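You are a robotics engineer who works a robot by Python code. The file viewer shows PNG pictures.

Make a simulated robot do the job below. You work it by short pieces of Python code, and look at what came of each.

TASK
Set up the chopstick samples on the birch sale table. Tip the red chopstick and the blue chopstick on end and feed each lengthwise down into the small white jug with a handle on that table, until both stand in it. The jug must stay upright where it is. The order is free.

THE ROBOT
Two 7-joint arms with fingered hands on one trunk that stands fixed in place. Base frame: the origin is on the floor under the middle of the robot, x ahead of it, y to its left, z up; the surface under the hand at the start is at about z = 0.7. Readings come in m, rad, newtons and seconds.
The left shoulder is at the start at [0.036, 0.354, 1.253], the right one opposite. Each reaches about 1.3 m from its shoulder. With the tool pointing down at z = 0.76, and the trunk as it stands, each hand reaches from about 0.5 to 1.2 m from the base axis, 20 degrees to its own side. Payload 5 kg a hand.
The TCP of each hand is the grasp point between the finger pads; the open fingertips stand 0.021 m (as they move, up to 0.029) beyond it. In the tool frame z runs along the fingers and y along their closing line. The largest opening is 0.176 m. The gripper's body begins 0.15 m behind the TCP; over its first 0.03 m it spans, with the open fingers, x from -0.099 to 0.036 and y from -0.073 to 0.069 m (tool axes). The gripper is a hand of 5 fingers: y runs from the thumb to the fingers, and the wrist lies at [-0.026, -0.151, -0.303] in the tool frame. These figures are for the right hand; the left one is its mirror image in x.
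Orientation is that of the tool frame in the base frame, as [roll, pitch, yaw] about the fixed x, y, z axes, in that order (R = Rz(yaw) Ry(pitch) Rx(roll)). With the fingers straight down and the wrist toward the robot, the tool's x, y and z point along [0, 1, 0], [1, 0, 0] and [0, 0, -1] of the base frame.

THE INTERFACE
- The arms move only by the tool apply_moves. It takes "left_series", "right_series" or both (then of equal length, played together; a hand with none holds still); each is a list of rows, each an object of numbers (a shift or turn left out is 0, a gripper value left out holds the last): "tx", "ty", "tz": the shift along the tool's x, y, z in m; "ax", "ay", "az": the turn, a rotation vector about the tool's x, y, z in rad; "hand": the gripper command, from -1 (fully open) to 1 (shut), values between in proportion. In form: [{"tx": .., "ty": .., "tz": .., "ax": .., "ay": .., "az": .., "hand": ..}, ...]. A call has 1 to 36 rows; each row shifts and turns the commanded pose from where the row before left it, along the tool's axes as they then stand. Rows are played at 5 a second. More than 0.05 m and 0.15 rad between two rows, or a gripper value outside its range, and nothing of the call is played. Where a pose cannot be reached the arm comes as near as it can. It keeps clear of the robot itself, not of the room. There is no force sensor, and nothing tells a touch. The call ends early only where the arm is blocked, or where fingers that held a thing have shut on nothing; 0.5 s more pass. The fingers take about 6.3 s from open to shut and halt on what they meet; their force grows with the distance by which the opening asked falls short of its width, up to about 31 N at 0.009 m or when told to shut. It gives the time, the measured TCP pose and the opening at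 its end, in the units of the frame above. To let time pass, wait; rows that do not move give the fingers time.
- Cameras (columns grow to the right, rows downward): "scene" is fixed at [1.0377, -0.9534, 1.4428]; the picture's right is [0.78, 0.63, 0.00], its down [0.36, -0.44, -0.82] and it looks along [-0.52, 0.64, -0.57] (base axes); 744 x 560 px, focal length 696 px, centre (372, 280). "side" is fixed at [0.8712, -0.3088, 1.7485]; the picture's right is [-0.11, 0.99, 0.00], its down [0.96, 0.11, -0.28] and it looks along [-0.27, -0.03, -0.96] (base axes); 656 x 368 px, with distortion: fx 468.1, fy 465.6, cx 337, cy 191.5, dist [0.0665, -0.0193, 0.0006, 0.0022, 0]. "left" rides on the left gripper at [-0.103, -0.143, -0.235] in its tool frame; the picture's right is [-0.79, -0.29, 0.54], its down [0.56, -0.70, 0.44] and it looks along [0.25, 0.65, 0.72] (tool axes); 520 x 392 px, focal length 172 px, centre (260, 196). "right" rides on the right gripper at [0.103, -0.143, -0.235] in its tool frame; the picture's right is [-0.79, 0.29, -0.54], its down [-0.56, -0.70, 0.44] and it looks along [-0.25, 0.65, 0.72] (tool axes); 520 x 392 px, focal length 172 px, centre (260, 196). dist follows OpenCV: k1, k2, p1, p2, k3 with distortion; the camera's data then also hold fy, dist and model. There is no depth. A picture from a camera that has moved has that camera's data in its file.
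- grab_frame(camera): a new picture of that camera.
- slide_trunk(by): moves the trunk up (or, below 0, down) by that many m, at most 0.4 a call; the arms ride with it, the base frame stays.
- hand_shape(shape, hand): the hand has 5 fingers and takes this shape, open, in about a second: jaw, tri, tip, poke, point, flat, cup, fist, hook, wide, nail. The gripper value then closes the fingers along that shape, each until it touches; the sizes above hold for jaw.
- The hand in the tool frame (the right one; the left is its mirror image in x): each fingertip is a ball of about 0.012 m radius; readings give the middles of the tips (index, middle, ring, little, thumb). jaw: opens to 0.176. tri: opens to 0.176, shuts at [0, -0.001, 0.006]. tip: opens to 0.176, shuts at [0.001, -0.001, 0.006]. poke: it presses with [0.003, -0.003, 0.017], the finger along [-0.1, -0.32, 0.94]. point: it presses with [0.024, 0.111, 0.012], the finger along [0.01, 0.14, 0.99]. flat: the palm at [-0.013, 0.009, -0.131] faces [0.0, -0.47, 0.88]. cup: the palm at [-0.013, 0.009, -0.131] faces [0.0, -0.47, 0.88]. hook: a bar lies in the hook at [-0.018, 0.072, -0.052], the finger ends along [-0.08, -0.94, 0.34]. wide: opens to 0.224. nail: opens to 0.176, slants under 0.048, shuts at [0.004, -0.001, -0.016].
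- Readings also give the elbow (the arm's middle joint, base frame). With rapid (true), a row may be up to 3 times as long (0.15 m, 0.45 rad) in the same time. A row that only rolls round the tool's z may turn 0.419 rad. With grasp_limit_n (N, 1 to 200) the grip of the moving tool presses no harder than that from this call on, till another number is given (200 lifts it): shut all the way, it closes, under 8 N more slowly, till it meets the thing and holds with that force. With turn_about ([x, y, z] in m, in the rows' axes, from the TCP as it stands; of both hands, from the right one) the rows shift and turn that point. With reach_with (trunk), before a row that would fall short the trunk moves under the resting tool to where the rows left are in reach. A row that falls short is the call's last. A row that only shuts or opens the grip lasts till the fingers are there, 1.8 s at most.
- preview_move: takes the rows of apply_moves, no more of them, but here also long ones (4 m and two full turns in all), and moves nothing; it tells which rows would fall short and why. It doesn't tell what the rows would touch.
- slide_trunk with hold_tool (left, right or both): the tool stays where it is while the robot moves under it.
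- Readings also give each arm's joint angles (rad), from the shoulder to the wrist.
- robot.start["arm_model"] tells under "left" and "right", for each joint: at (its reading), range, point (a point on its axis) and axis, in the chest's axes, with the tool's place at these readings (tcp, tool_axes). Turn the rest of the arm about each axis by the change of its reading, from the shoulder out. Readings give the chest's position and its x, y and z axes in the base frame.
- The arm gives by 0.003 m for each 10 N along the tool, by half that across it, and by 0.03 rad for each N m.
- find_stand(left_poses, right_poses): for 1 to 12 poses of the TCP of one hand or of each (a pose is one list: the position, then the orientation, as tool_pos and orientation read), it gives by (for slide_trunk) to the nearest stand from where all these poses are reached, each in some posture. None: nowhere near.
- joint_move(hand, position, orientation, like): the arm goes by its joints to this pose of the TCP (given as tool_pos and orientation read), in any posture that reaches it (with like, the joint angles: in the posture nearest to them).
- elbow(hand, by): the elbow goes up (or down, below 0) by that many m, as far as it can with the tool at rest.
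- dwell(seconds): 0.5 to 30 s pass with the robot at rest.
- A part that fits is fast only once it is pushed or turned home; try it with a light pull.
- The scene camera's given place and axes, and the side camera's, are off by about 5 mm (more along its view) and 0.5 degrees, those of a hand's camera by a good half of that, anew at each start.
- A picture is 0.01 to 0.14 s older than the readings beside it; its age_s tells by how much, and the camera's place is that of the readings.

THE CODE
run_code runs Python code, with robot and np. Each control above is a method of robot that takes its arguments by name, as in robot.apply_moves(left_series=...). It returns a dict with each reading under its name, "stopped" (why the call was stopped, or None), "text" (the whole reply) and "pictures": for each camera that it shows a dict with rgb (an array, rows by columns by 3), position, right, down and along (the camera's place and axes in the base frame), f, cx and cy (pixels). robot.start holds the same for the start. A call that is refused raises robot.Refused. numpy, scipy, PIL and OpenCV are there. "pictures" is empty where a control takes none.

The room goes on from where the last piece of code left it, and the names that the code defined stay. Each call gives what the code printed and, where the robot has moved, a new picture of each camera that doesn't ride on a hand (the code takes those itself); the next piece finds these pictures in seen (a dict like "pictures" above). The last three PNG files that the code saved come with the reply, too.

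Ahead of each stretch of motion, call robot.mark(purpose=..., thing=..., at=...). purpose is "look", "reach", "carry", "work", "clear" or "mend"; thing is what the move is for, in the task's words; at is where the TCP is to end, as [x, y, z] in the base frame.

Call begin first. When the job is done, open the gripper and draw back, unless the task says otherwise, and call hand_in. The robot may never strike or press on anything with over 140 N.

Request:
begin()

```text
The code runs in /workdir/runs/start0.
time_s: 0.0
left_tool_pos: [0.8159, -0.0688, 1.0191]
left_orientation: [-3.139, 0.002, 1.571]
left_finger_gap: 0.1753
left_shape: jaw
left_fingertips: [[-0.0108, 0.0997, 0.0059], [0.0191, 0.0999, 0.0069], [0.048, 0.1008, 0.0004], [0.0752, 0.0981, -0.0318], [-0.0003, -0.1008, 0.0045]]
left_joint angles: [1.127, -0.112, -0.745, 1.571, 0.206, -1.937, 0.808]
left_elbow: [0.4823, 0.2729, 1.0344]
right_tool_pos: [0.5232, -0.7456, 1.0179]
right_orientation: [-3.141, 0.001, 1.568]
right_finger_gap: 0.1754
right_shape: jaw
right_fingertips: [[0.0105, 0.099, 0.0048], [-0.0191, 0.1002, 0.0064], [-0.0481, 0.1011, 0.0002], [-0.0754, 0.0984, -0.0318], [0.0005, -0.1014, 0.004]]
right_joint angles: [-0.232, 1.059, 0.885, 2.133, 1.257, -1.616, 0.145]
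right_elbow: [-0.0079, -0.8056, 1.0327]
trunk travel left (down, up): [-0.412, 0.389]
chest position: [0.0339, -0.0002, 1.2533]
chest axes: [[0.9969, 0.0, -0.0784], [0.0, 1.0, 0.0001], [0.0784, -0.0001, 0.9969]]
at 0 s; pictures: scene, side
```

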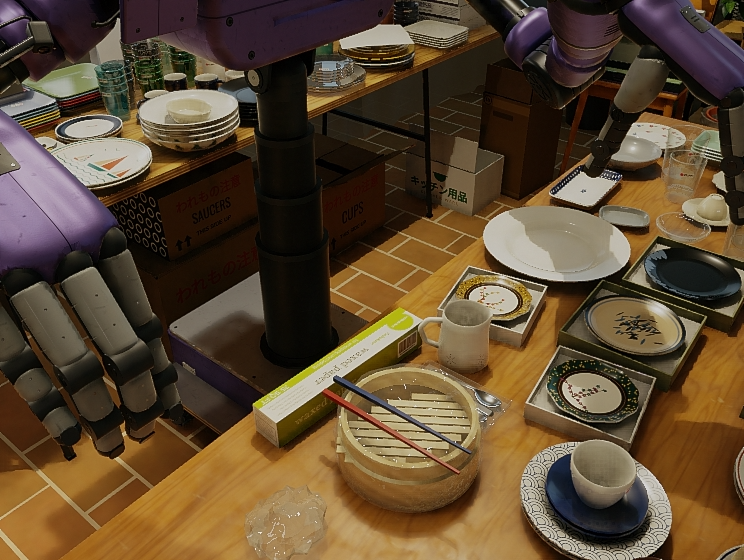

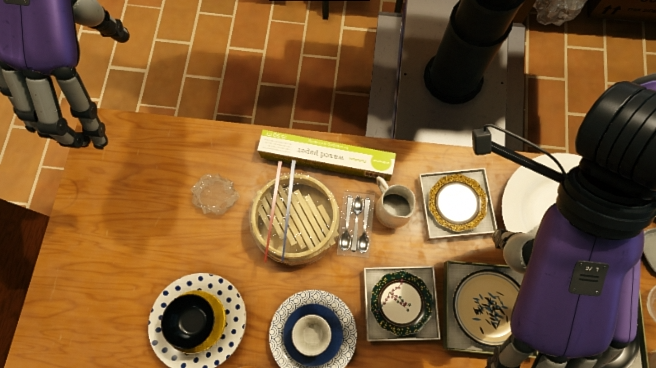

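```python
import numpy as np, cv2
from PIL import Image
print(robot.start.keys())
P=robot.start['pictures']
for k,v in P.items():
    print(k,{a:b for a,b in v.items() if a!='rgb'})
print(robot.start['arm_model'])
def crop(pic,box,s,name):
    im=Image.fromarray(pic['rgb']).crop(box)
    im=im.resize((im.width*s,im.height*s),Image.BICUBIC); im.save(name)
crop(P['scene'],(300,280,540,520),4,'a.png')
crop(P['side'],(230,140,440,280),5,'b.png')
```

```text
dict_keys(['stopped', 'text', 'time_s', 'left_tool_pos', 'left_orientation', 'left_finger_gap', 'left_shape', 'left_fingertips', 'left_joint angles', 'left_elbow', 'right_tool_pos', 'right_orientation', 'right_finger_gap', 'right_shape', 'right_fingertips', 'right_joint angles', 'right_elbow', 'trunk travel left (down, up)', 'chest position', 'chest axes', 'pictures', 'arm_model'])
scene {'position': array([ 1.0377, -0.9534,  1.4428]), 'right': array([0.7751, 0.6318, 0.    ]), 'down': array([ 0.3581, -0.4393, -0.8239]), 'along': array([-0.5205,  0.6386, -0.5668]), 'f': 695.6, 'cx': 372.0, 'cy': 280.0, 'age_s': 0.11}
right {'position': array([ 0.3807, -0.6429,  1.2527]), 'right': array([ 0.2882, -0.7914,  0.5392]), 'down': array([-0.7037, -0.5569, -0.4412]), 'along': array([ 0.6494, -0.2522, -0.7174]), 'f': 172.4, 'cx': 260.0, 'cy': 196.0, 'age_s': 0.042}
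left {'position': array([ 0.6726, -0.1707,  1.2548]), 'right': array([-0.2864, -0.7918, -0.5394]), 'down': array([-0.7022,  0.5565, -0.4442]), 'along': array([ 0.6518,  0.2515, -0.7154]), 'f': 172.4, 'cx': 260.0, 'cy': 196.0, 'age_s': 0.031}
side {'position': array([ 0.8712, -0.3088,  1.7485]), 'right': array([-0.1123,  0.9937,  0.    ]), 'down': array([ 0.9552,  0.1079, -0.2757]), 'along': array([-0.2739, -0.0309, -0.9613]), 'f': 468.1, 'cx': 337.0, 'cy': 191.5, 'fy': 465.6, 'dist': array([ 0.0665, -0.0193,  0.0006,  0.0022,  0.    ]), 'model': 'radial', 'age_s': 0.117}
{'left': {'at': [1.12678, -0.1124, -0.74508, 1.57045, 0.20595, -1.93679, 0.80721], 'range': [[-1.15192, 2.96706], [-0.40143, 2.56563], [-2.56563, 2.56563], [0.03491, 2.51327], [-2.86234, 2.86234], [-2.00713, 2.00713], [-3.00197, 3.00197]], 'point': [[0.0021, 0.2685, -0.0005], [0.0021, 0.3543, -0.0005], [0.1374, 0.3374, -0.0625], [0.4617, 0.2735, -0.1815], [0.53, 0.17, -0.0935], [0.6044, -0.0411, 0.1257], [0.6414, -0.0411, 0.085]], 'axis': [[0.0, -1.0, 0.0001], [0.4167, 0.0001, 0.9091], [-0.9033, 0.1122, 0.414], [-0.3575, -0.7304, -0.5819], [-0.2375, 0.6737, -0.6998], [-0.5346, -0.6921, -0.4849], [-0.6723, 0.0007, 0.7403]], 'slides': [False, False, False, False, False, False, False], 'tcp': [0.7822, -0.0676, -0.1619], 'tool_axes': [[-0.0002, 1.0, -0.0011], [0.9958, 0.0003, 0.0914], [0.0914, -0.0011, -0.9958]]}, 'right': {'at': [-0.23161, 1.05941, 0.88575, 2.13227, 1.25594, -1.61583, 0.14451], 'range': [[-1.15192, 2.96706], [-0.40143, 2.56563], [-2.56563, 2.56563], [0.03491, 2.51327], [-2.86234, 2.86234], [-2.00713, 2.00713], [-3.00197, 3.00197]], 'point': [[0.0021, -0.2683, -0.0005], [0.0021, -0.354, -0.0005], [-0.0137, -0.4846, -0.072], [-0.0225, -0.8033, -0.2198], [0.0927, -0.8167, -0.1216], [0.3128, -0.7717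, 0.0968], [0.3497, -0.7718, 0.0561]], 'axis': [[0.0, -1.0, 0.0001], [-0.9765, 0.0, 0.2156], [-0.1055, -0.8721, -0.4778], [-0.6372, -0.3096, 0.7058], [0.7024, 0.1436, 0.6971], [0.1043, -0.9896, 0.0988], [0.6717, -0.0032, -0.7408]], 'slides': [False, False, False, False, False, False, False], 'tcp': [0.4904, -0.7464, -0.191], 'tool_axes': [[0.0025, 1.0, -0.002], [0.9959, -0.0023, 0.0907], [0.0907, -0.0022, -0.9959]]}}
at 0 s; pictures: a.png, b.png
```

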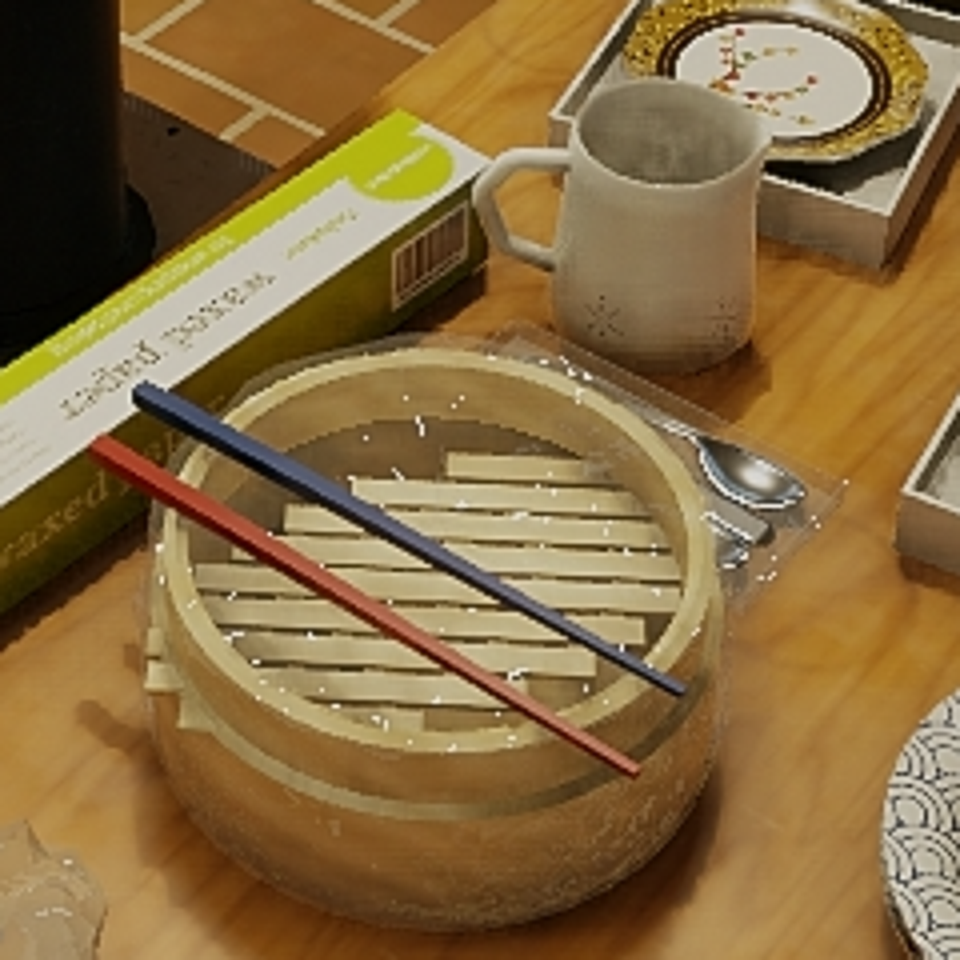

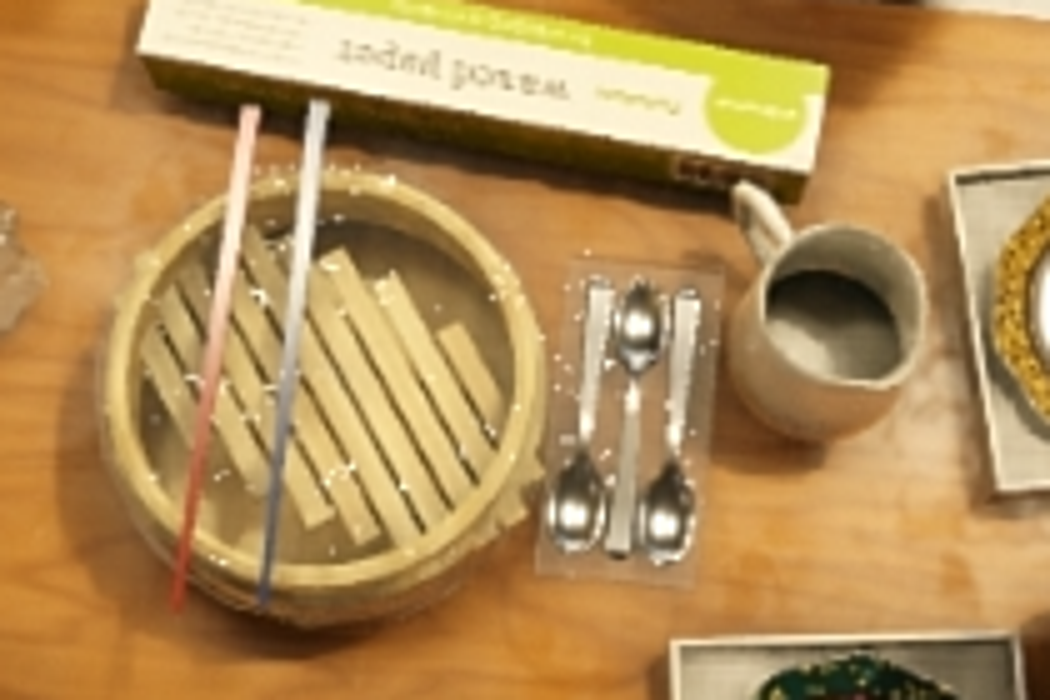

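```python
def ray(p,u,v):
    if 'dist' in p:
        K=np.array([[p['f'],0,p['cx']],[0,p['fy'],p['cy']],[0,0,1]])
        x,y=cv2.undistortPoints(np.array([[[u,v]]],float),K,np.array(p['dist']))[0,0]
    else:
        x=(u-p['cx'])/p['f'];y=(v-p['cy'])/p['f']
    d=x*np.array(p['right'])+y*np.array(p['down'])+np.array(p['along'])
    return np.array(p['position']),d/np.linalg.norm(d)
def proj(p,X):
    X=np.atleast_2d(X)-p['position']
    c=np.stack([X@p['right'],X@p['down'],X@p['along']],1)
    if 'dist' in p:
        K=np.array([[p['f'],0,p['cx']],[0,p['fy'],p['cy']],[0,0,1]])
        return cv2.projectPoints(c,np.zeros(3),np.zeros(3),K,np.array(p['dist']))[0][:,0]
    return np.stack([c[:,0]/c[:,2]*p['f']+p['cx'],c[:,1]/c[:,2]*p['f']+p['cy']],1)
def tri(*rs):
    A=np.zeros((3,3));b=np.zeros(3)
    for o,d in rs:
        M=np.eye(3)-np.outer(d,d);A+=M;b+=M@o
    X=np.linalg.solve(A,b)
    return X,[round(float(np.linalg.norm(np.cross(X-o,d))),4) for o,d in rs]
def onz(p,u,v,z):
    o,d=ray(p,u,v);return o+d*(z-o[2])/d[2]
sc=lambda x,y:(300+x/4-.5,280+y/4-.5)
sd=lambda x,y:(230+x/5-.5,140+y/5-.5)
np.set_printoptions(precision=4,suppress=True)
for n,a,b in [('red thick',(95,447),(251,108)),('red tip',(638,772),(176,610)),('blue thick',(138,393),(320,103)),('blue tip',(685,691),(262,607)),('jugc',(668,132),(842,305)),('spout',(772,142),(888,386)),('box corner',(490,158),(812,172)),('box c2',(401,110),(829,66)),('spoon pack',(848,482),(692,590)),('plate box',(889,212),(993,492))]:
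    print(n,*tri(ray(P['scene'],*sc(*a)),ray(P['side'],*sd(*b))))
for k in ('left','right'):
    Image.fromarray(P[k]['rgb']).resize((1040,784),Image.BICUBIC).save(k+'.png')
```

```text
red thick [ 0.5508 -0.4676  0.7944] [0.0059, 0.0059]
red tip [ 0.7678 -0.4672  0.7933] [0.0048, 0.0048]
blue thick [ 0.5447 -0.4386  0.7943] [0.0054, 0.0054]
blue tip [ 0.7624 -0.4328  0.794 ] [0.0044, 0.0044]
jugc [ 0.6115 -0.2094  0.8027] [0.0046, 0.0046]
spout [ 0.6439 -0.1876  0.8008] [0.0049, 0.0049]
box corner [ 0.5406 -0.2232  0.7638] [0.0041, 0.0041]
box c2 [ 0.4911 -0.2191  0.7629] [0.0057, 0.0057]
spoon pack [ 0.7262 -0.2566  0.7256] [0.0047, 0.0047]
plate box [ 0.6717 -0.133   0.7464] [0.0043, 0.0043]
at 0 s; pictures: left.png, right.png
```

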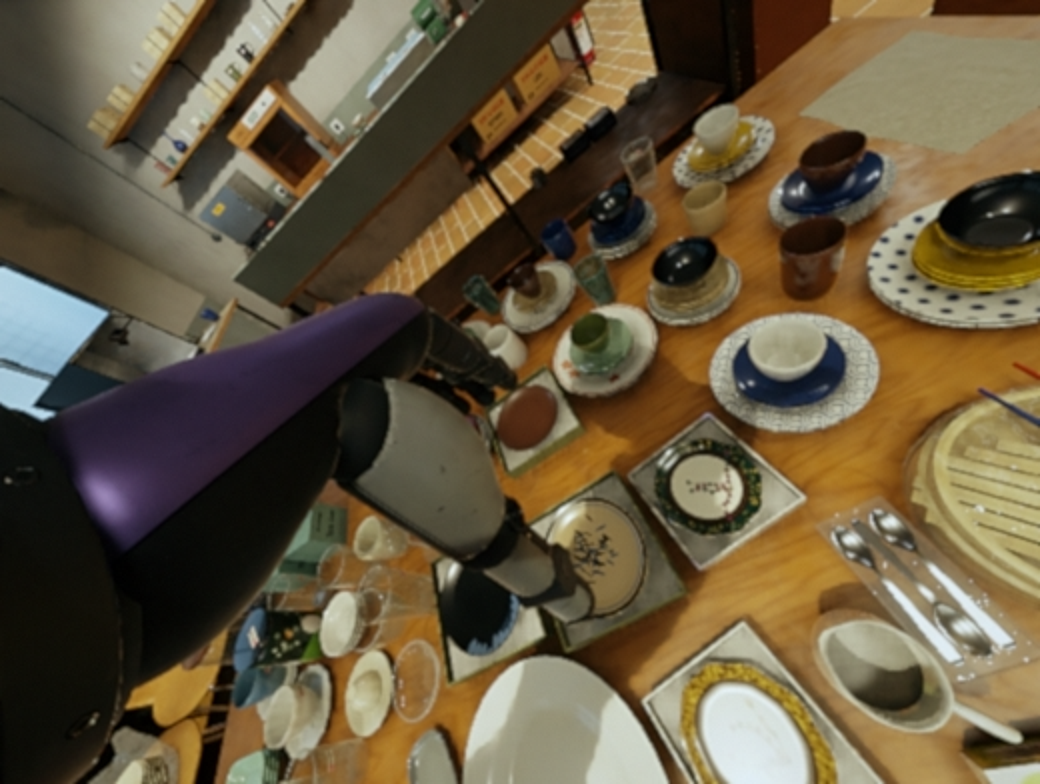

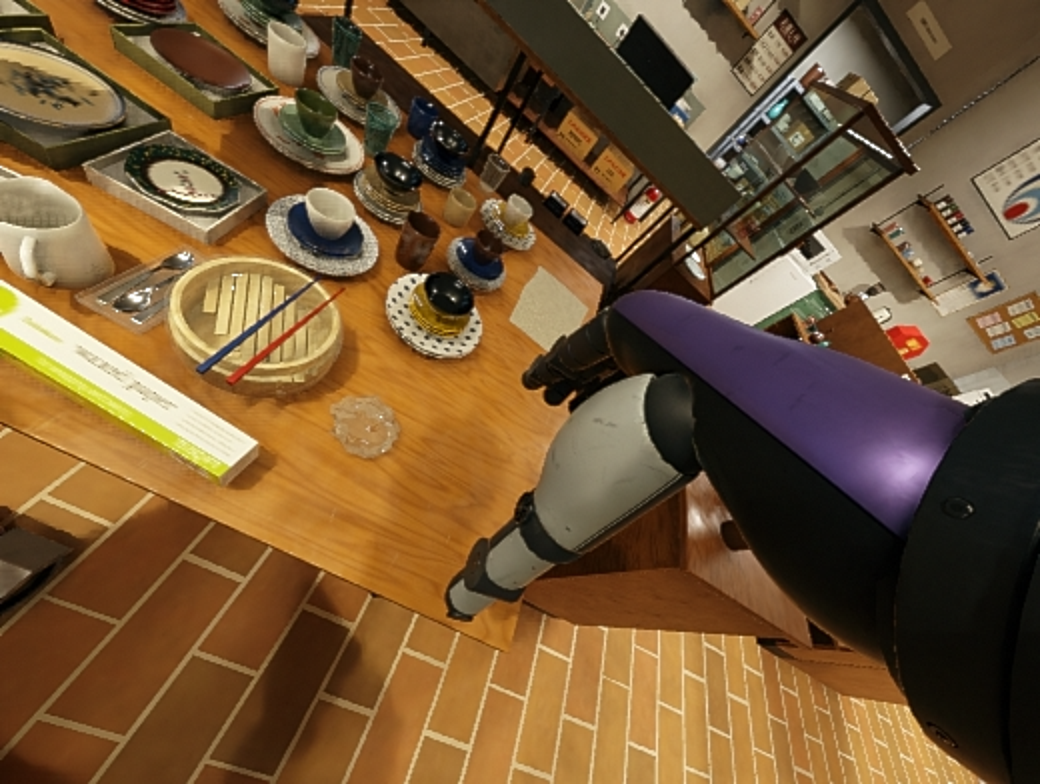

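```python
def grab(cam,n=6):
    ims=[]
    for i in range(n):
        r=robot.grab_frame(camera=cam); p=r['pictures'][cam]; ims.append(p['rgb'].astype(float))
    p=dict(p); p['rgb']=np.mean(ims,0).round().astype(np.uint8); p['sd']=np.std(ims,0).mean()
    return p
G={c:grab(c) for c in ('scene','side','left','right')}
for c in G: print(c,G[c]['sd'],G[c]['position'])
from PIL import ImageDraw
def zoom(pic,box,s,name=None,pts=None,gamma=1.0,step=10):
    a=(255*(pic['rgb']/255.)**gamma).astype(np.uint8)
    im=Image.fromarray(a).crop(box); im=im.resize((im.width*s,im.height*s),Image.BICUBIC)
    d=ImageDraw.Draw(im)
    for u in range((box[0]//step+1)*step,box[2],step):
        x=(u-box[0]+.5)*s; d.line([(x,0),(x,8)],fill=(0,255,255)); d.text((x-8,9),str(u),fill=(0,255,255))
    for v in range((box[1]//step+1)*step,box[3],step):
        y=(v-box[1]+.5)*s; d.line([(0,y),(8,y)],fill=(0,255,255)); d.text((10,y-5),str(v),fill=(0,255,255))
    if pts is not None:
        for q in pts:
            x=(q[0]-box[0]+.5)*s;y=(q[1]-box[1]+.5)*s; r=q[2]*s if len(q)>2 else 2
            d.ellipse([x-r,y-r,x+r,y+r],outline=(0,255,0))
    if name: im.save(name)
    return im
from scipy.spatial.transform import Rotation as Rot
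def Rof(r,h='right'): return Rot.from_euler('xyz',r[h+'_orientation']).as_matrix()
def tips(r,h='right'): return np.array(r[h+'_tool_pos'])+np.array(r[h+'_fingertips'])@Rof(r,h).T
def balls(p,X,rad=0.012):
    uv=proj(p,X); d=(np.atleast_2d(X)-p['position'])@p['along']
    return np.c_[uv,rad*p['f']/d]
S=robot.start
zoom(G['scene'],(20,360,200,480),6,'a.png',balls(G['scene'],tips(S)),0.6)
zoom(G['side'],(0,0,160,160),6,'b.png',balls(G['side'],tips(S)),0.6)
zoom(G['right'],(0,50,220,250),5,'c.png')
```

```text
scene 0.652152927005177 [ 1.0377 -0.9534  1.4428]
side 0.7057380953369058 [ 0.8712 -0.3088  1.7485]
left 2.9314032080481907 [ 0.6726 -0.1707  1.2548]
right 5.3206180466983986 [ 0.3807 -0.6429  1.2527]
at 0 s; pictures: a.png, b.png, c.png
```

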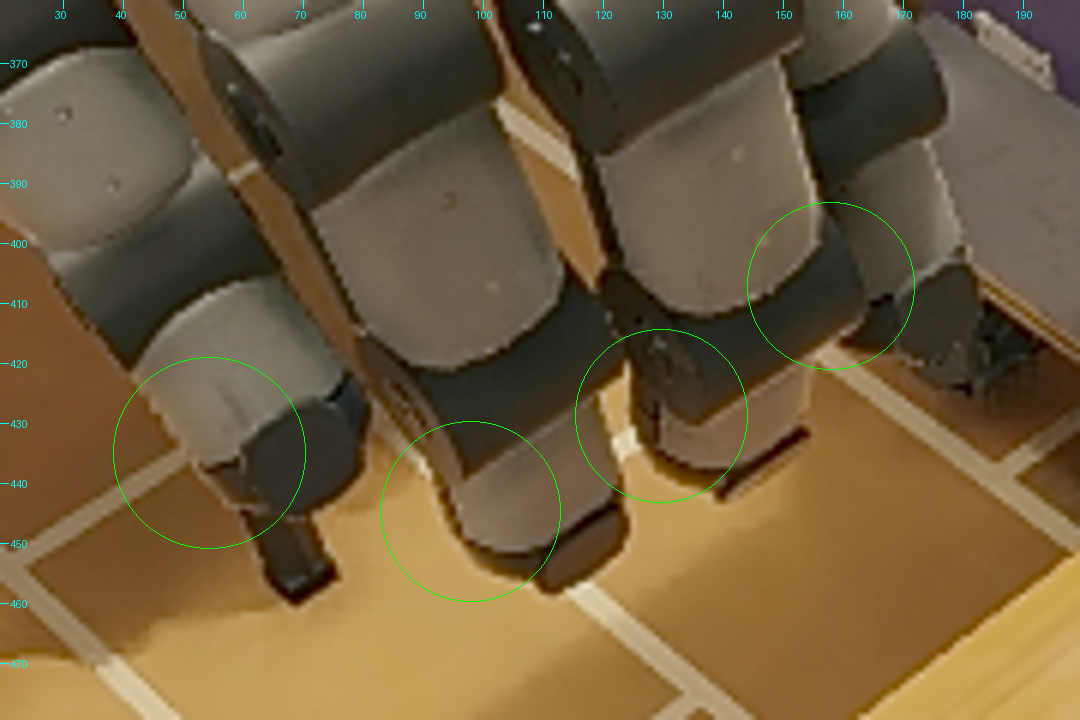

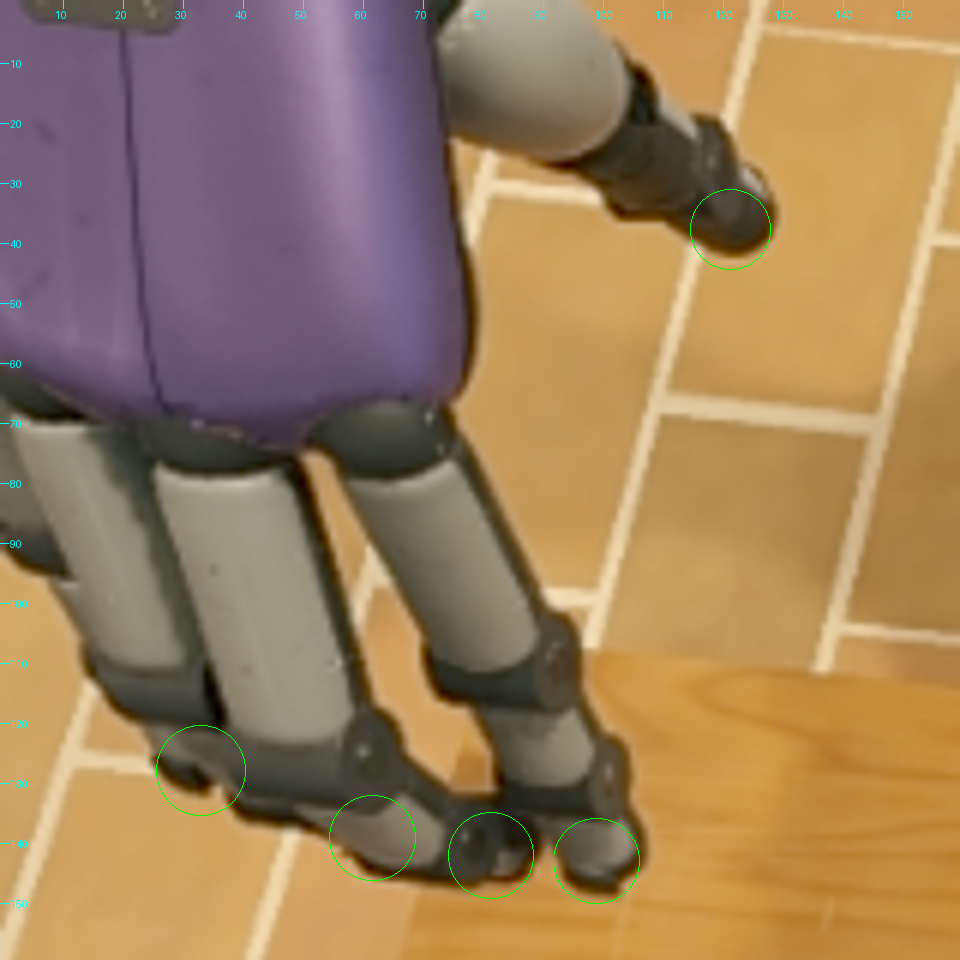

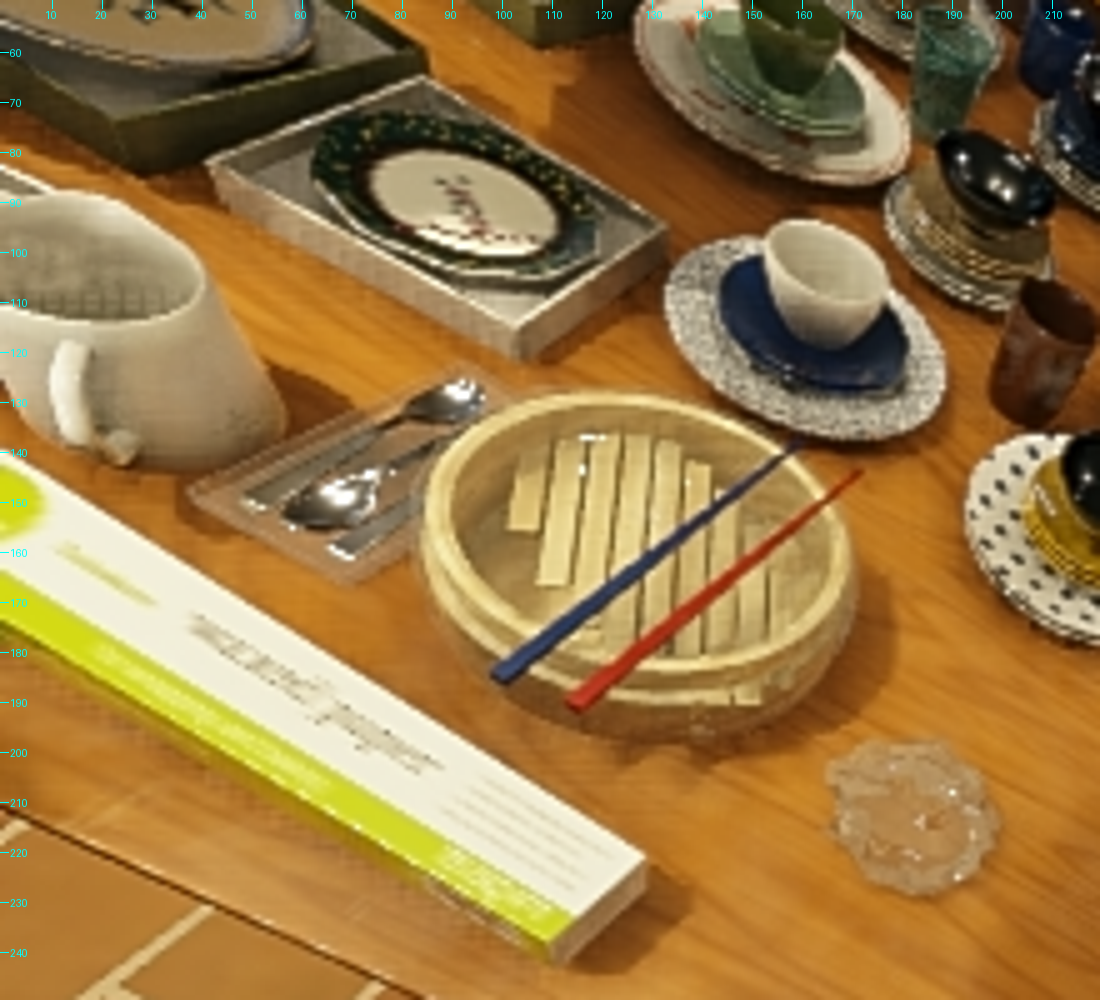

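```python
zoom(G['scene'],(240,280,520,500),5,'a.png')
zoom(G['scene'],(420,220,744,470),4,'b.png')
zoom(G['side'],(240,115,520,355),5,'c.png')
```

```text
at 0 s; pictures: a.png, b.png, c.png
```

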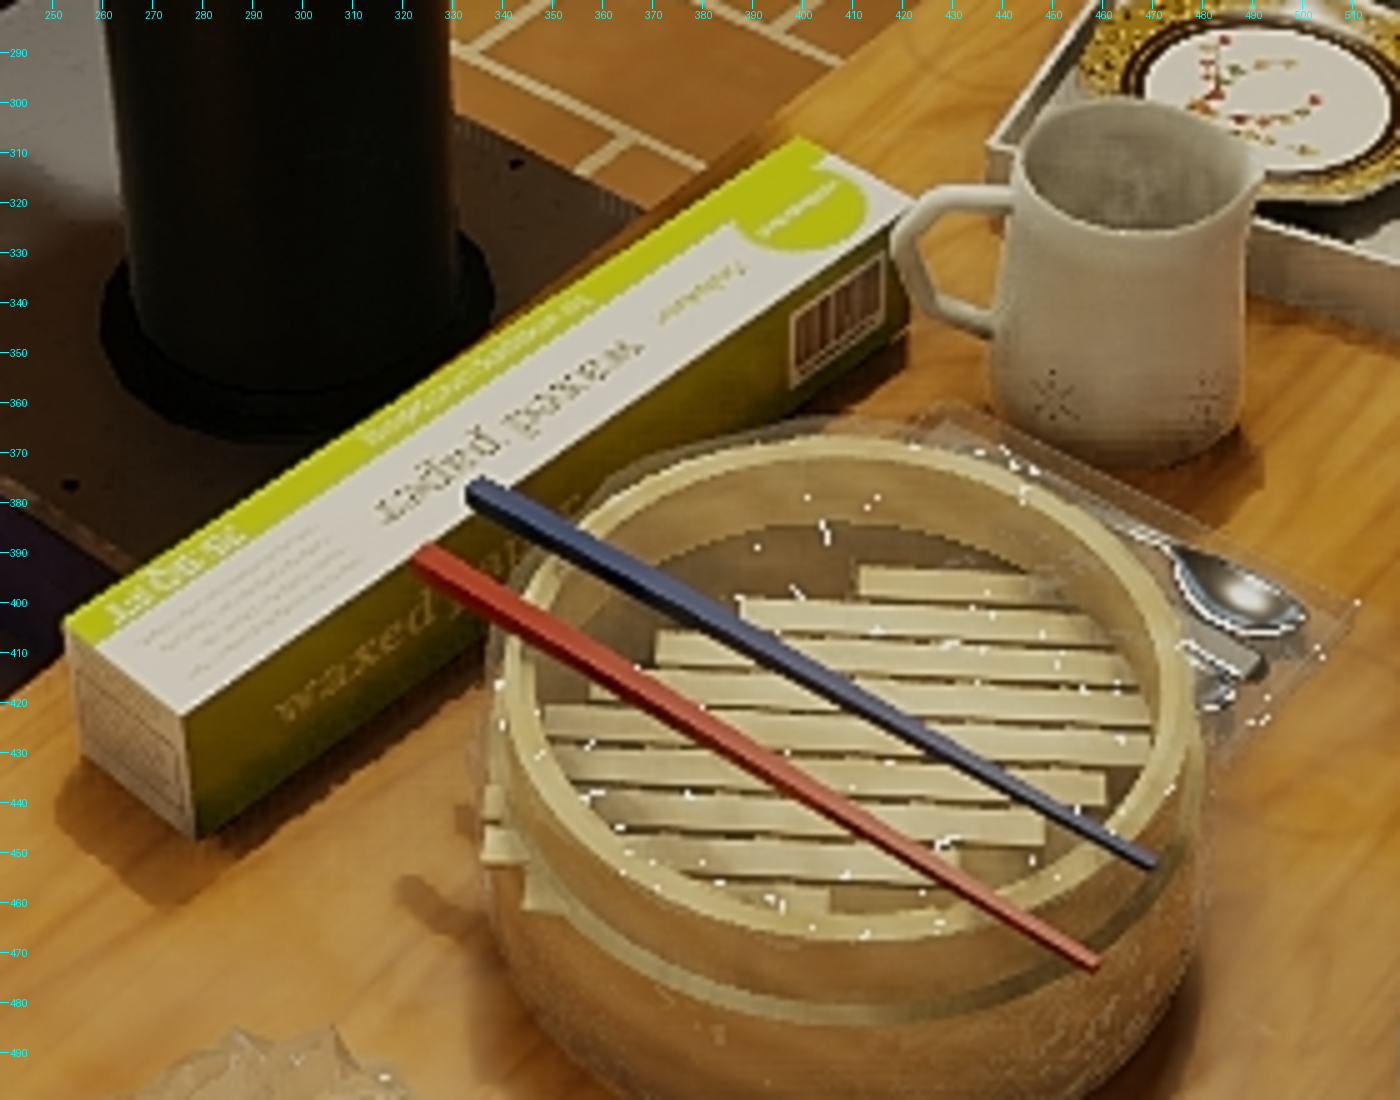

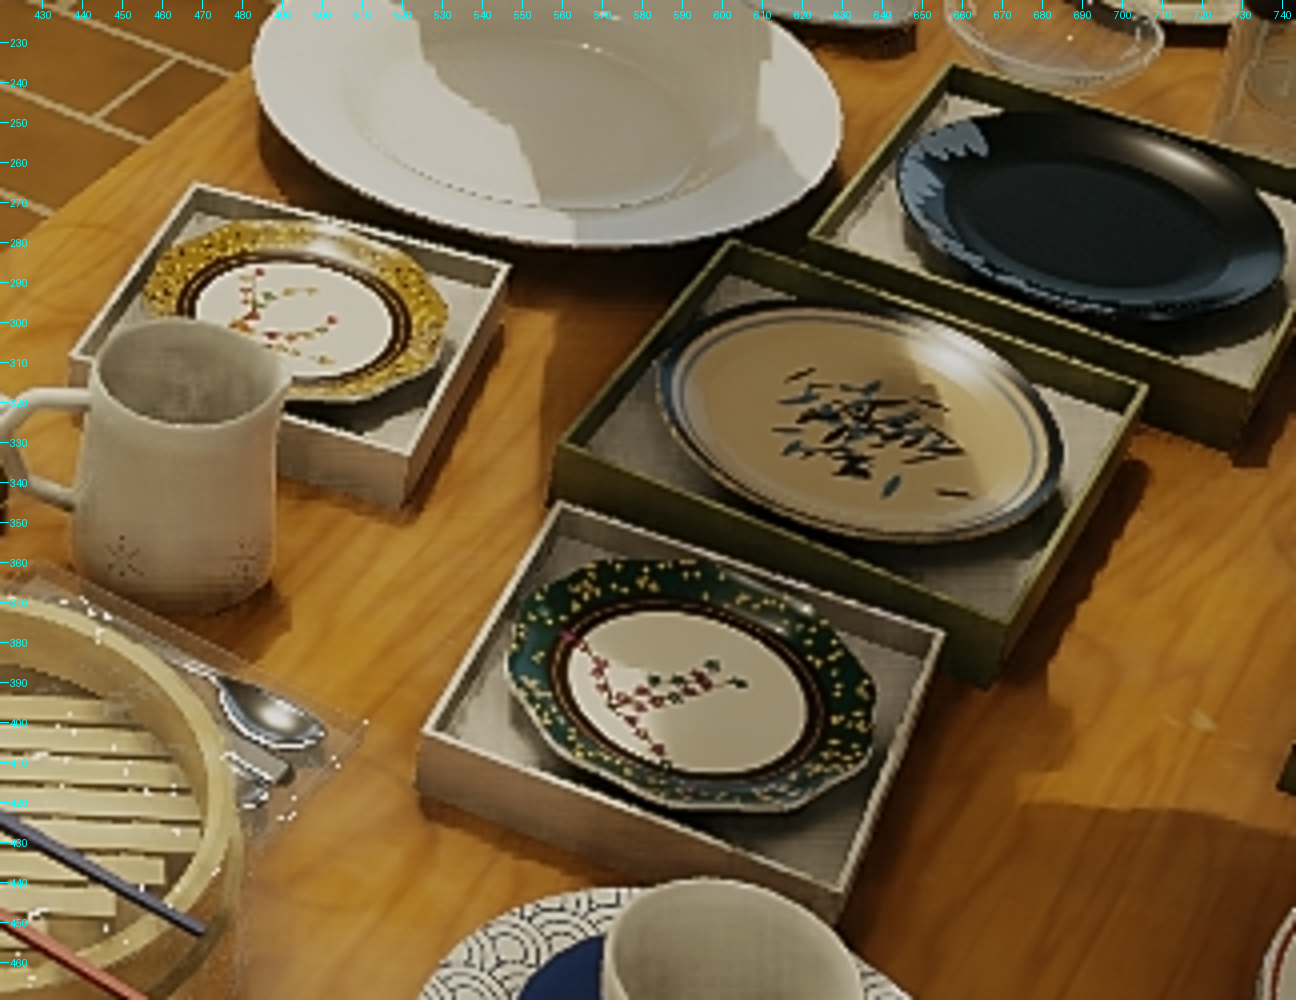

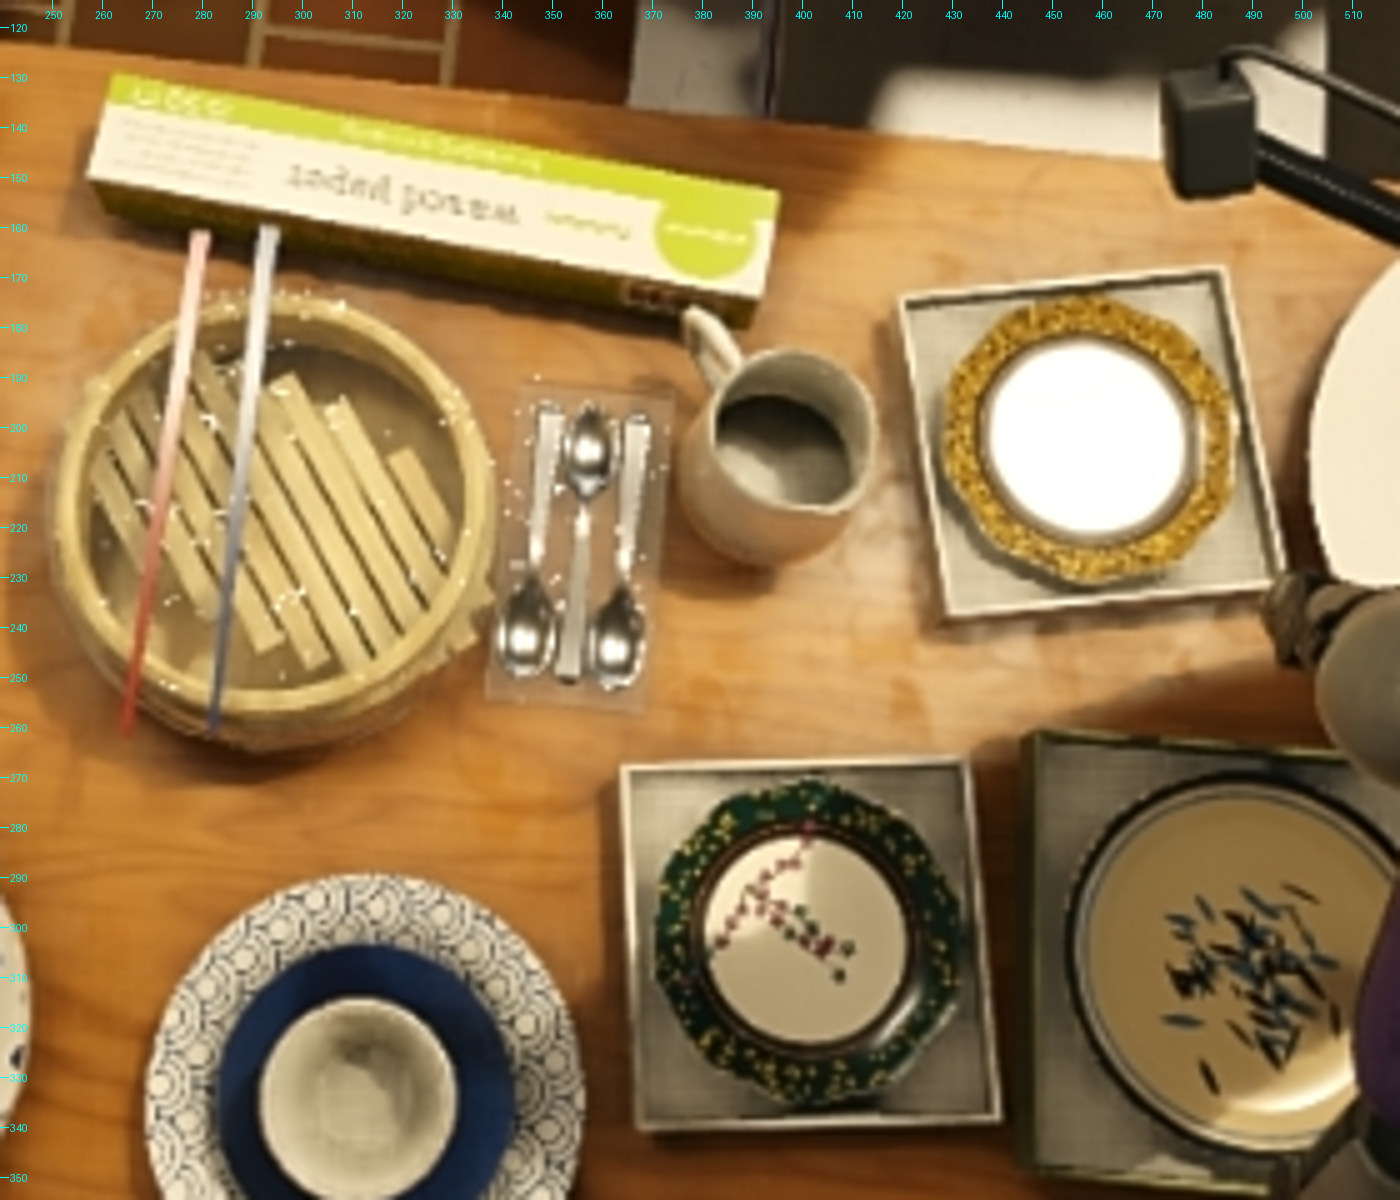

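```python
zoom(G['left'],(250,150,520,392),5,'a.png',balls(G['left'],tips(S,'left')))
zoom(G['scene'],(560,90,744,260),6,'b.png',balls(G['scene'],tips(S,'left')),0.6)
zoom(G['right'],(200,140,360,330),6,'c.png',balls(G['right'],tips(S)),0.6)
```

```text
at 0 s; pictures: a.png, b.png, c.png
```

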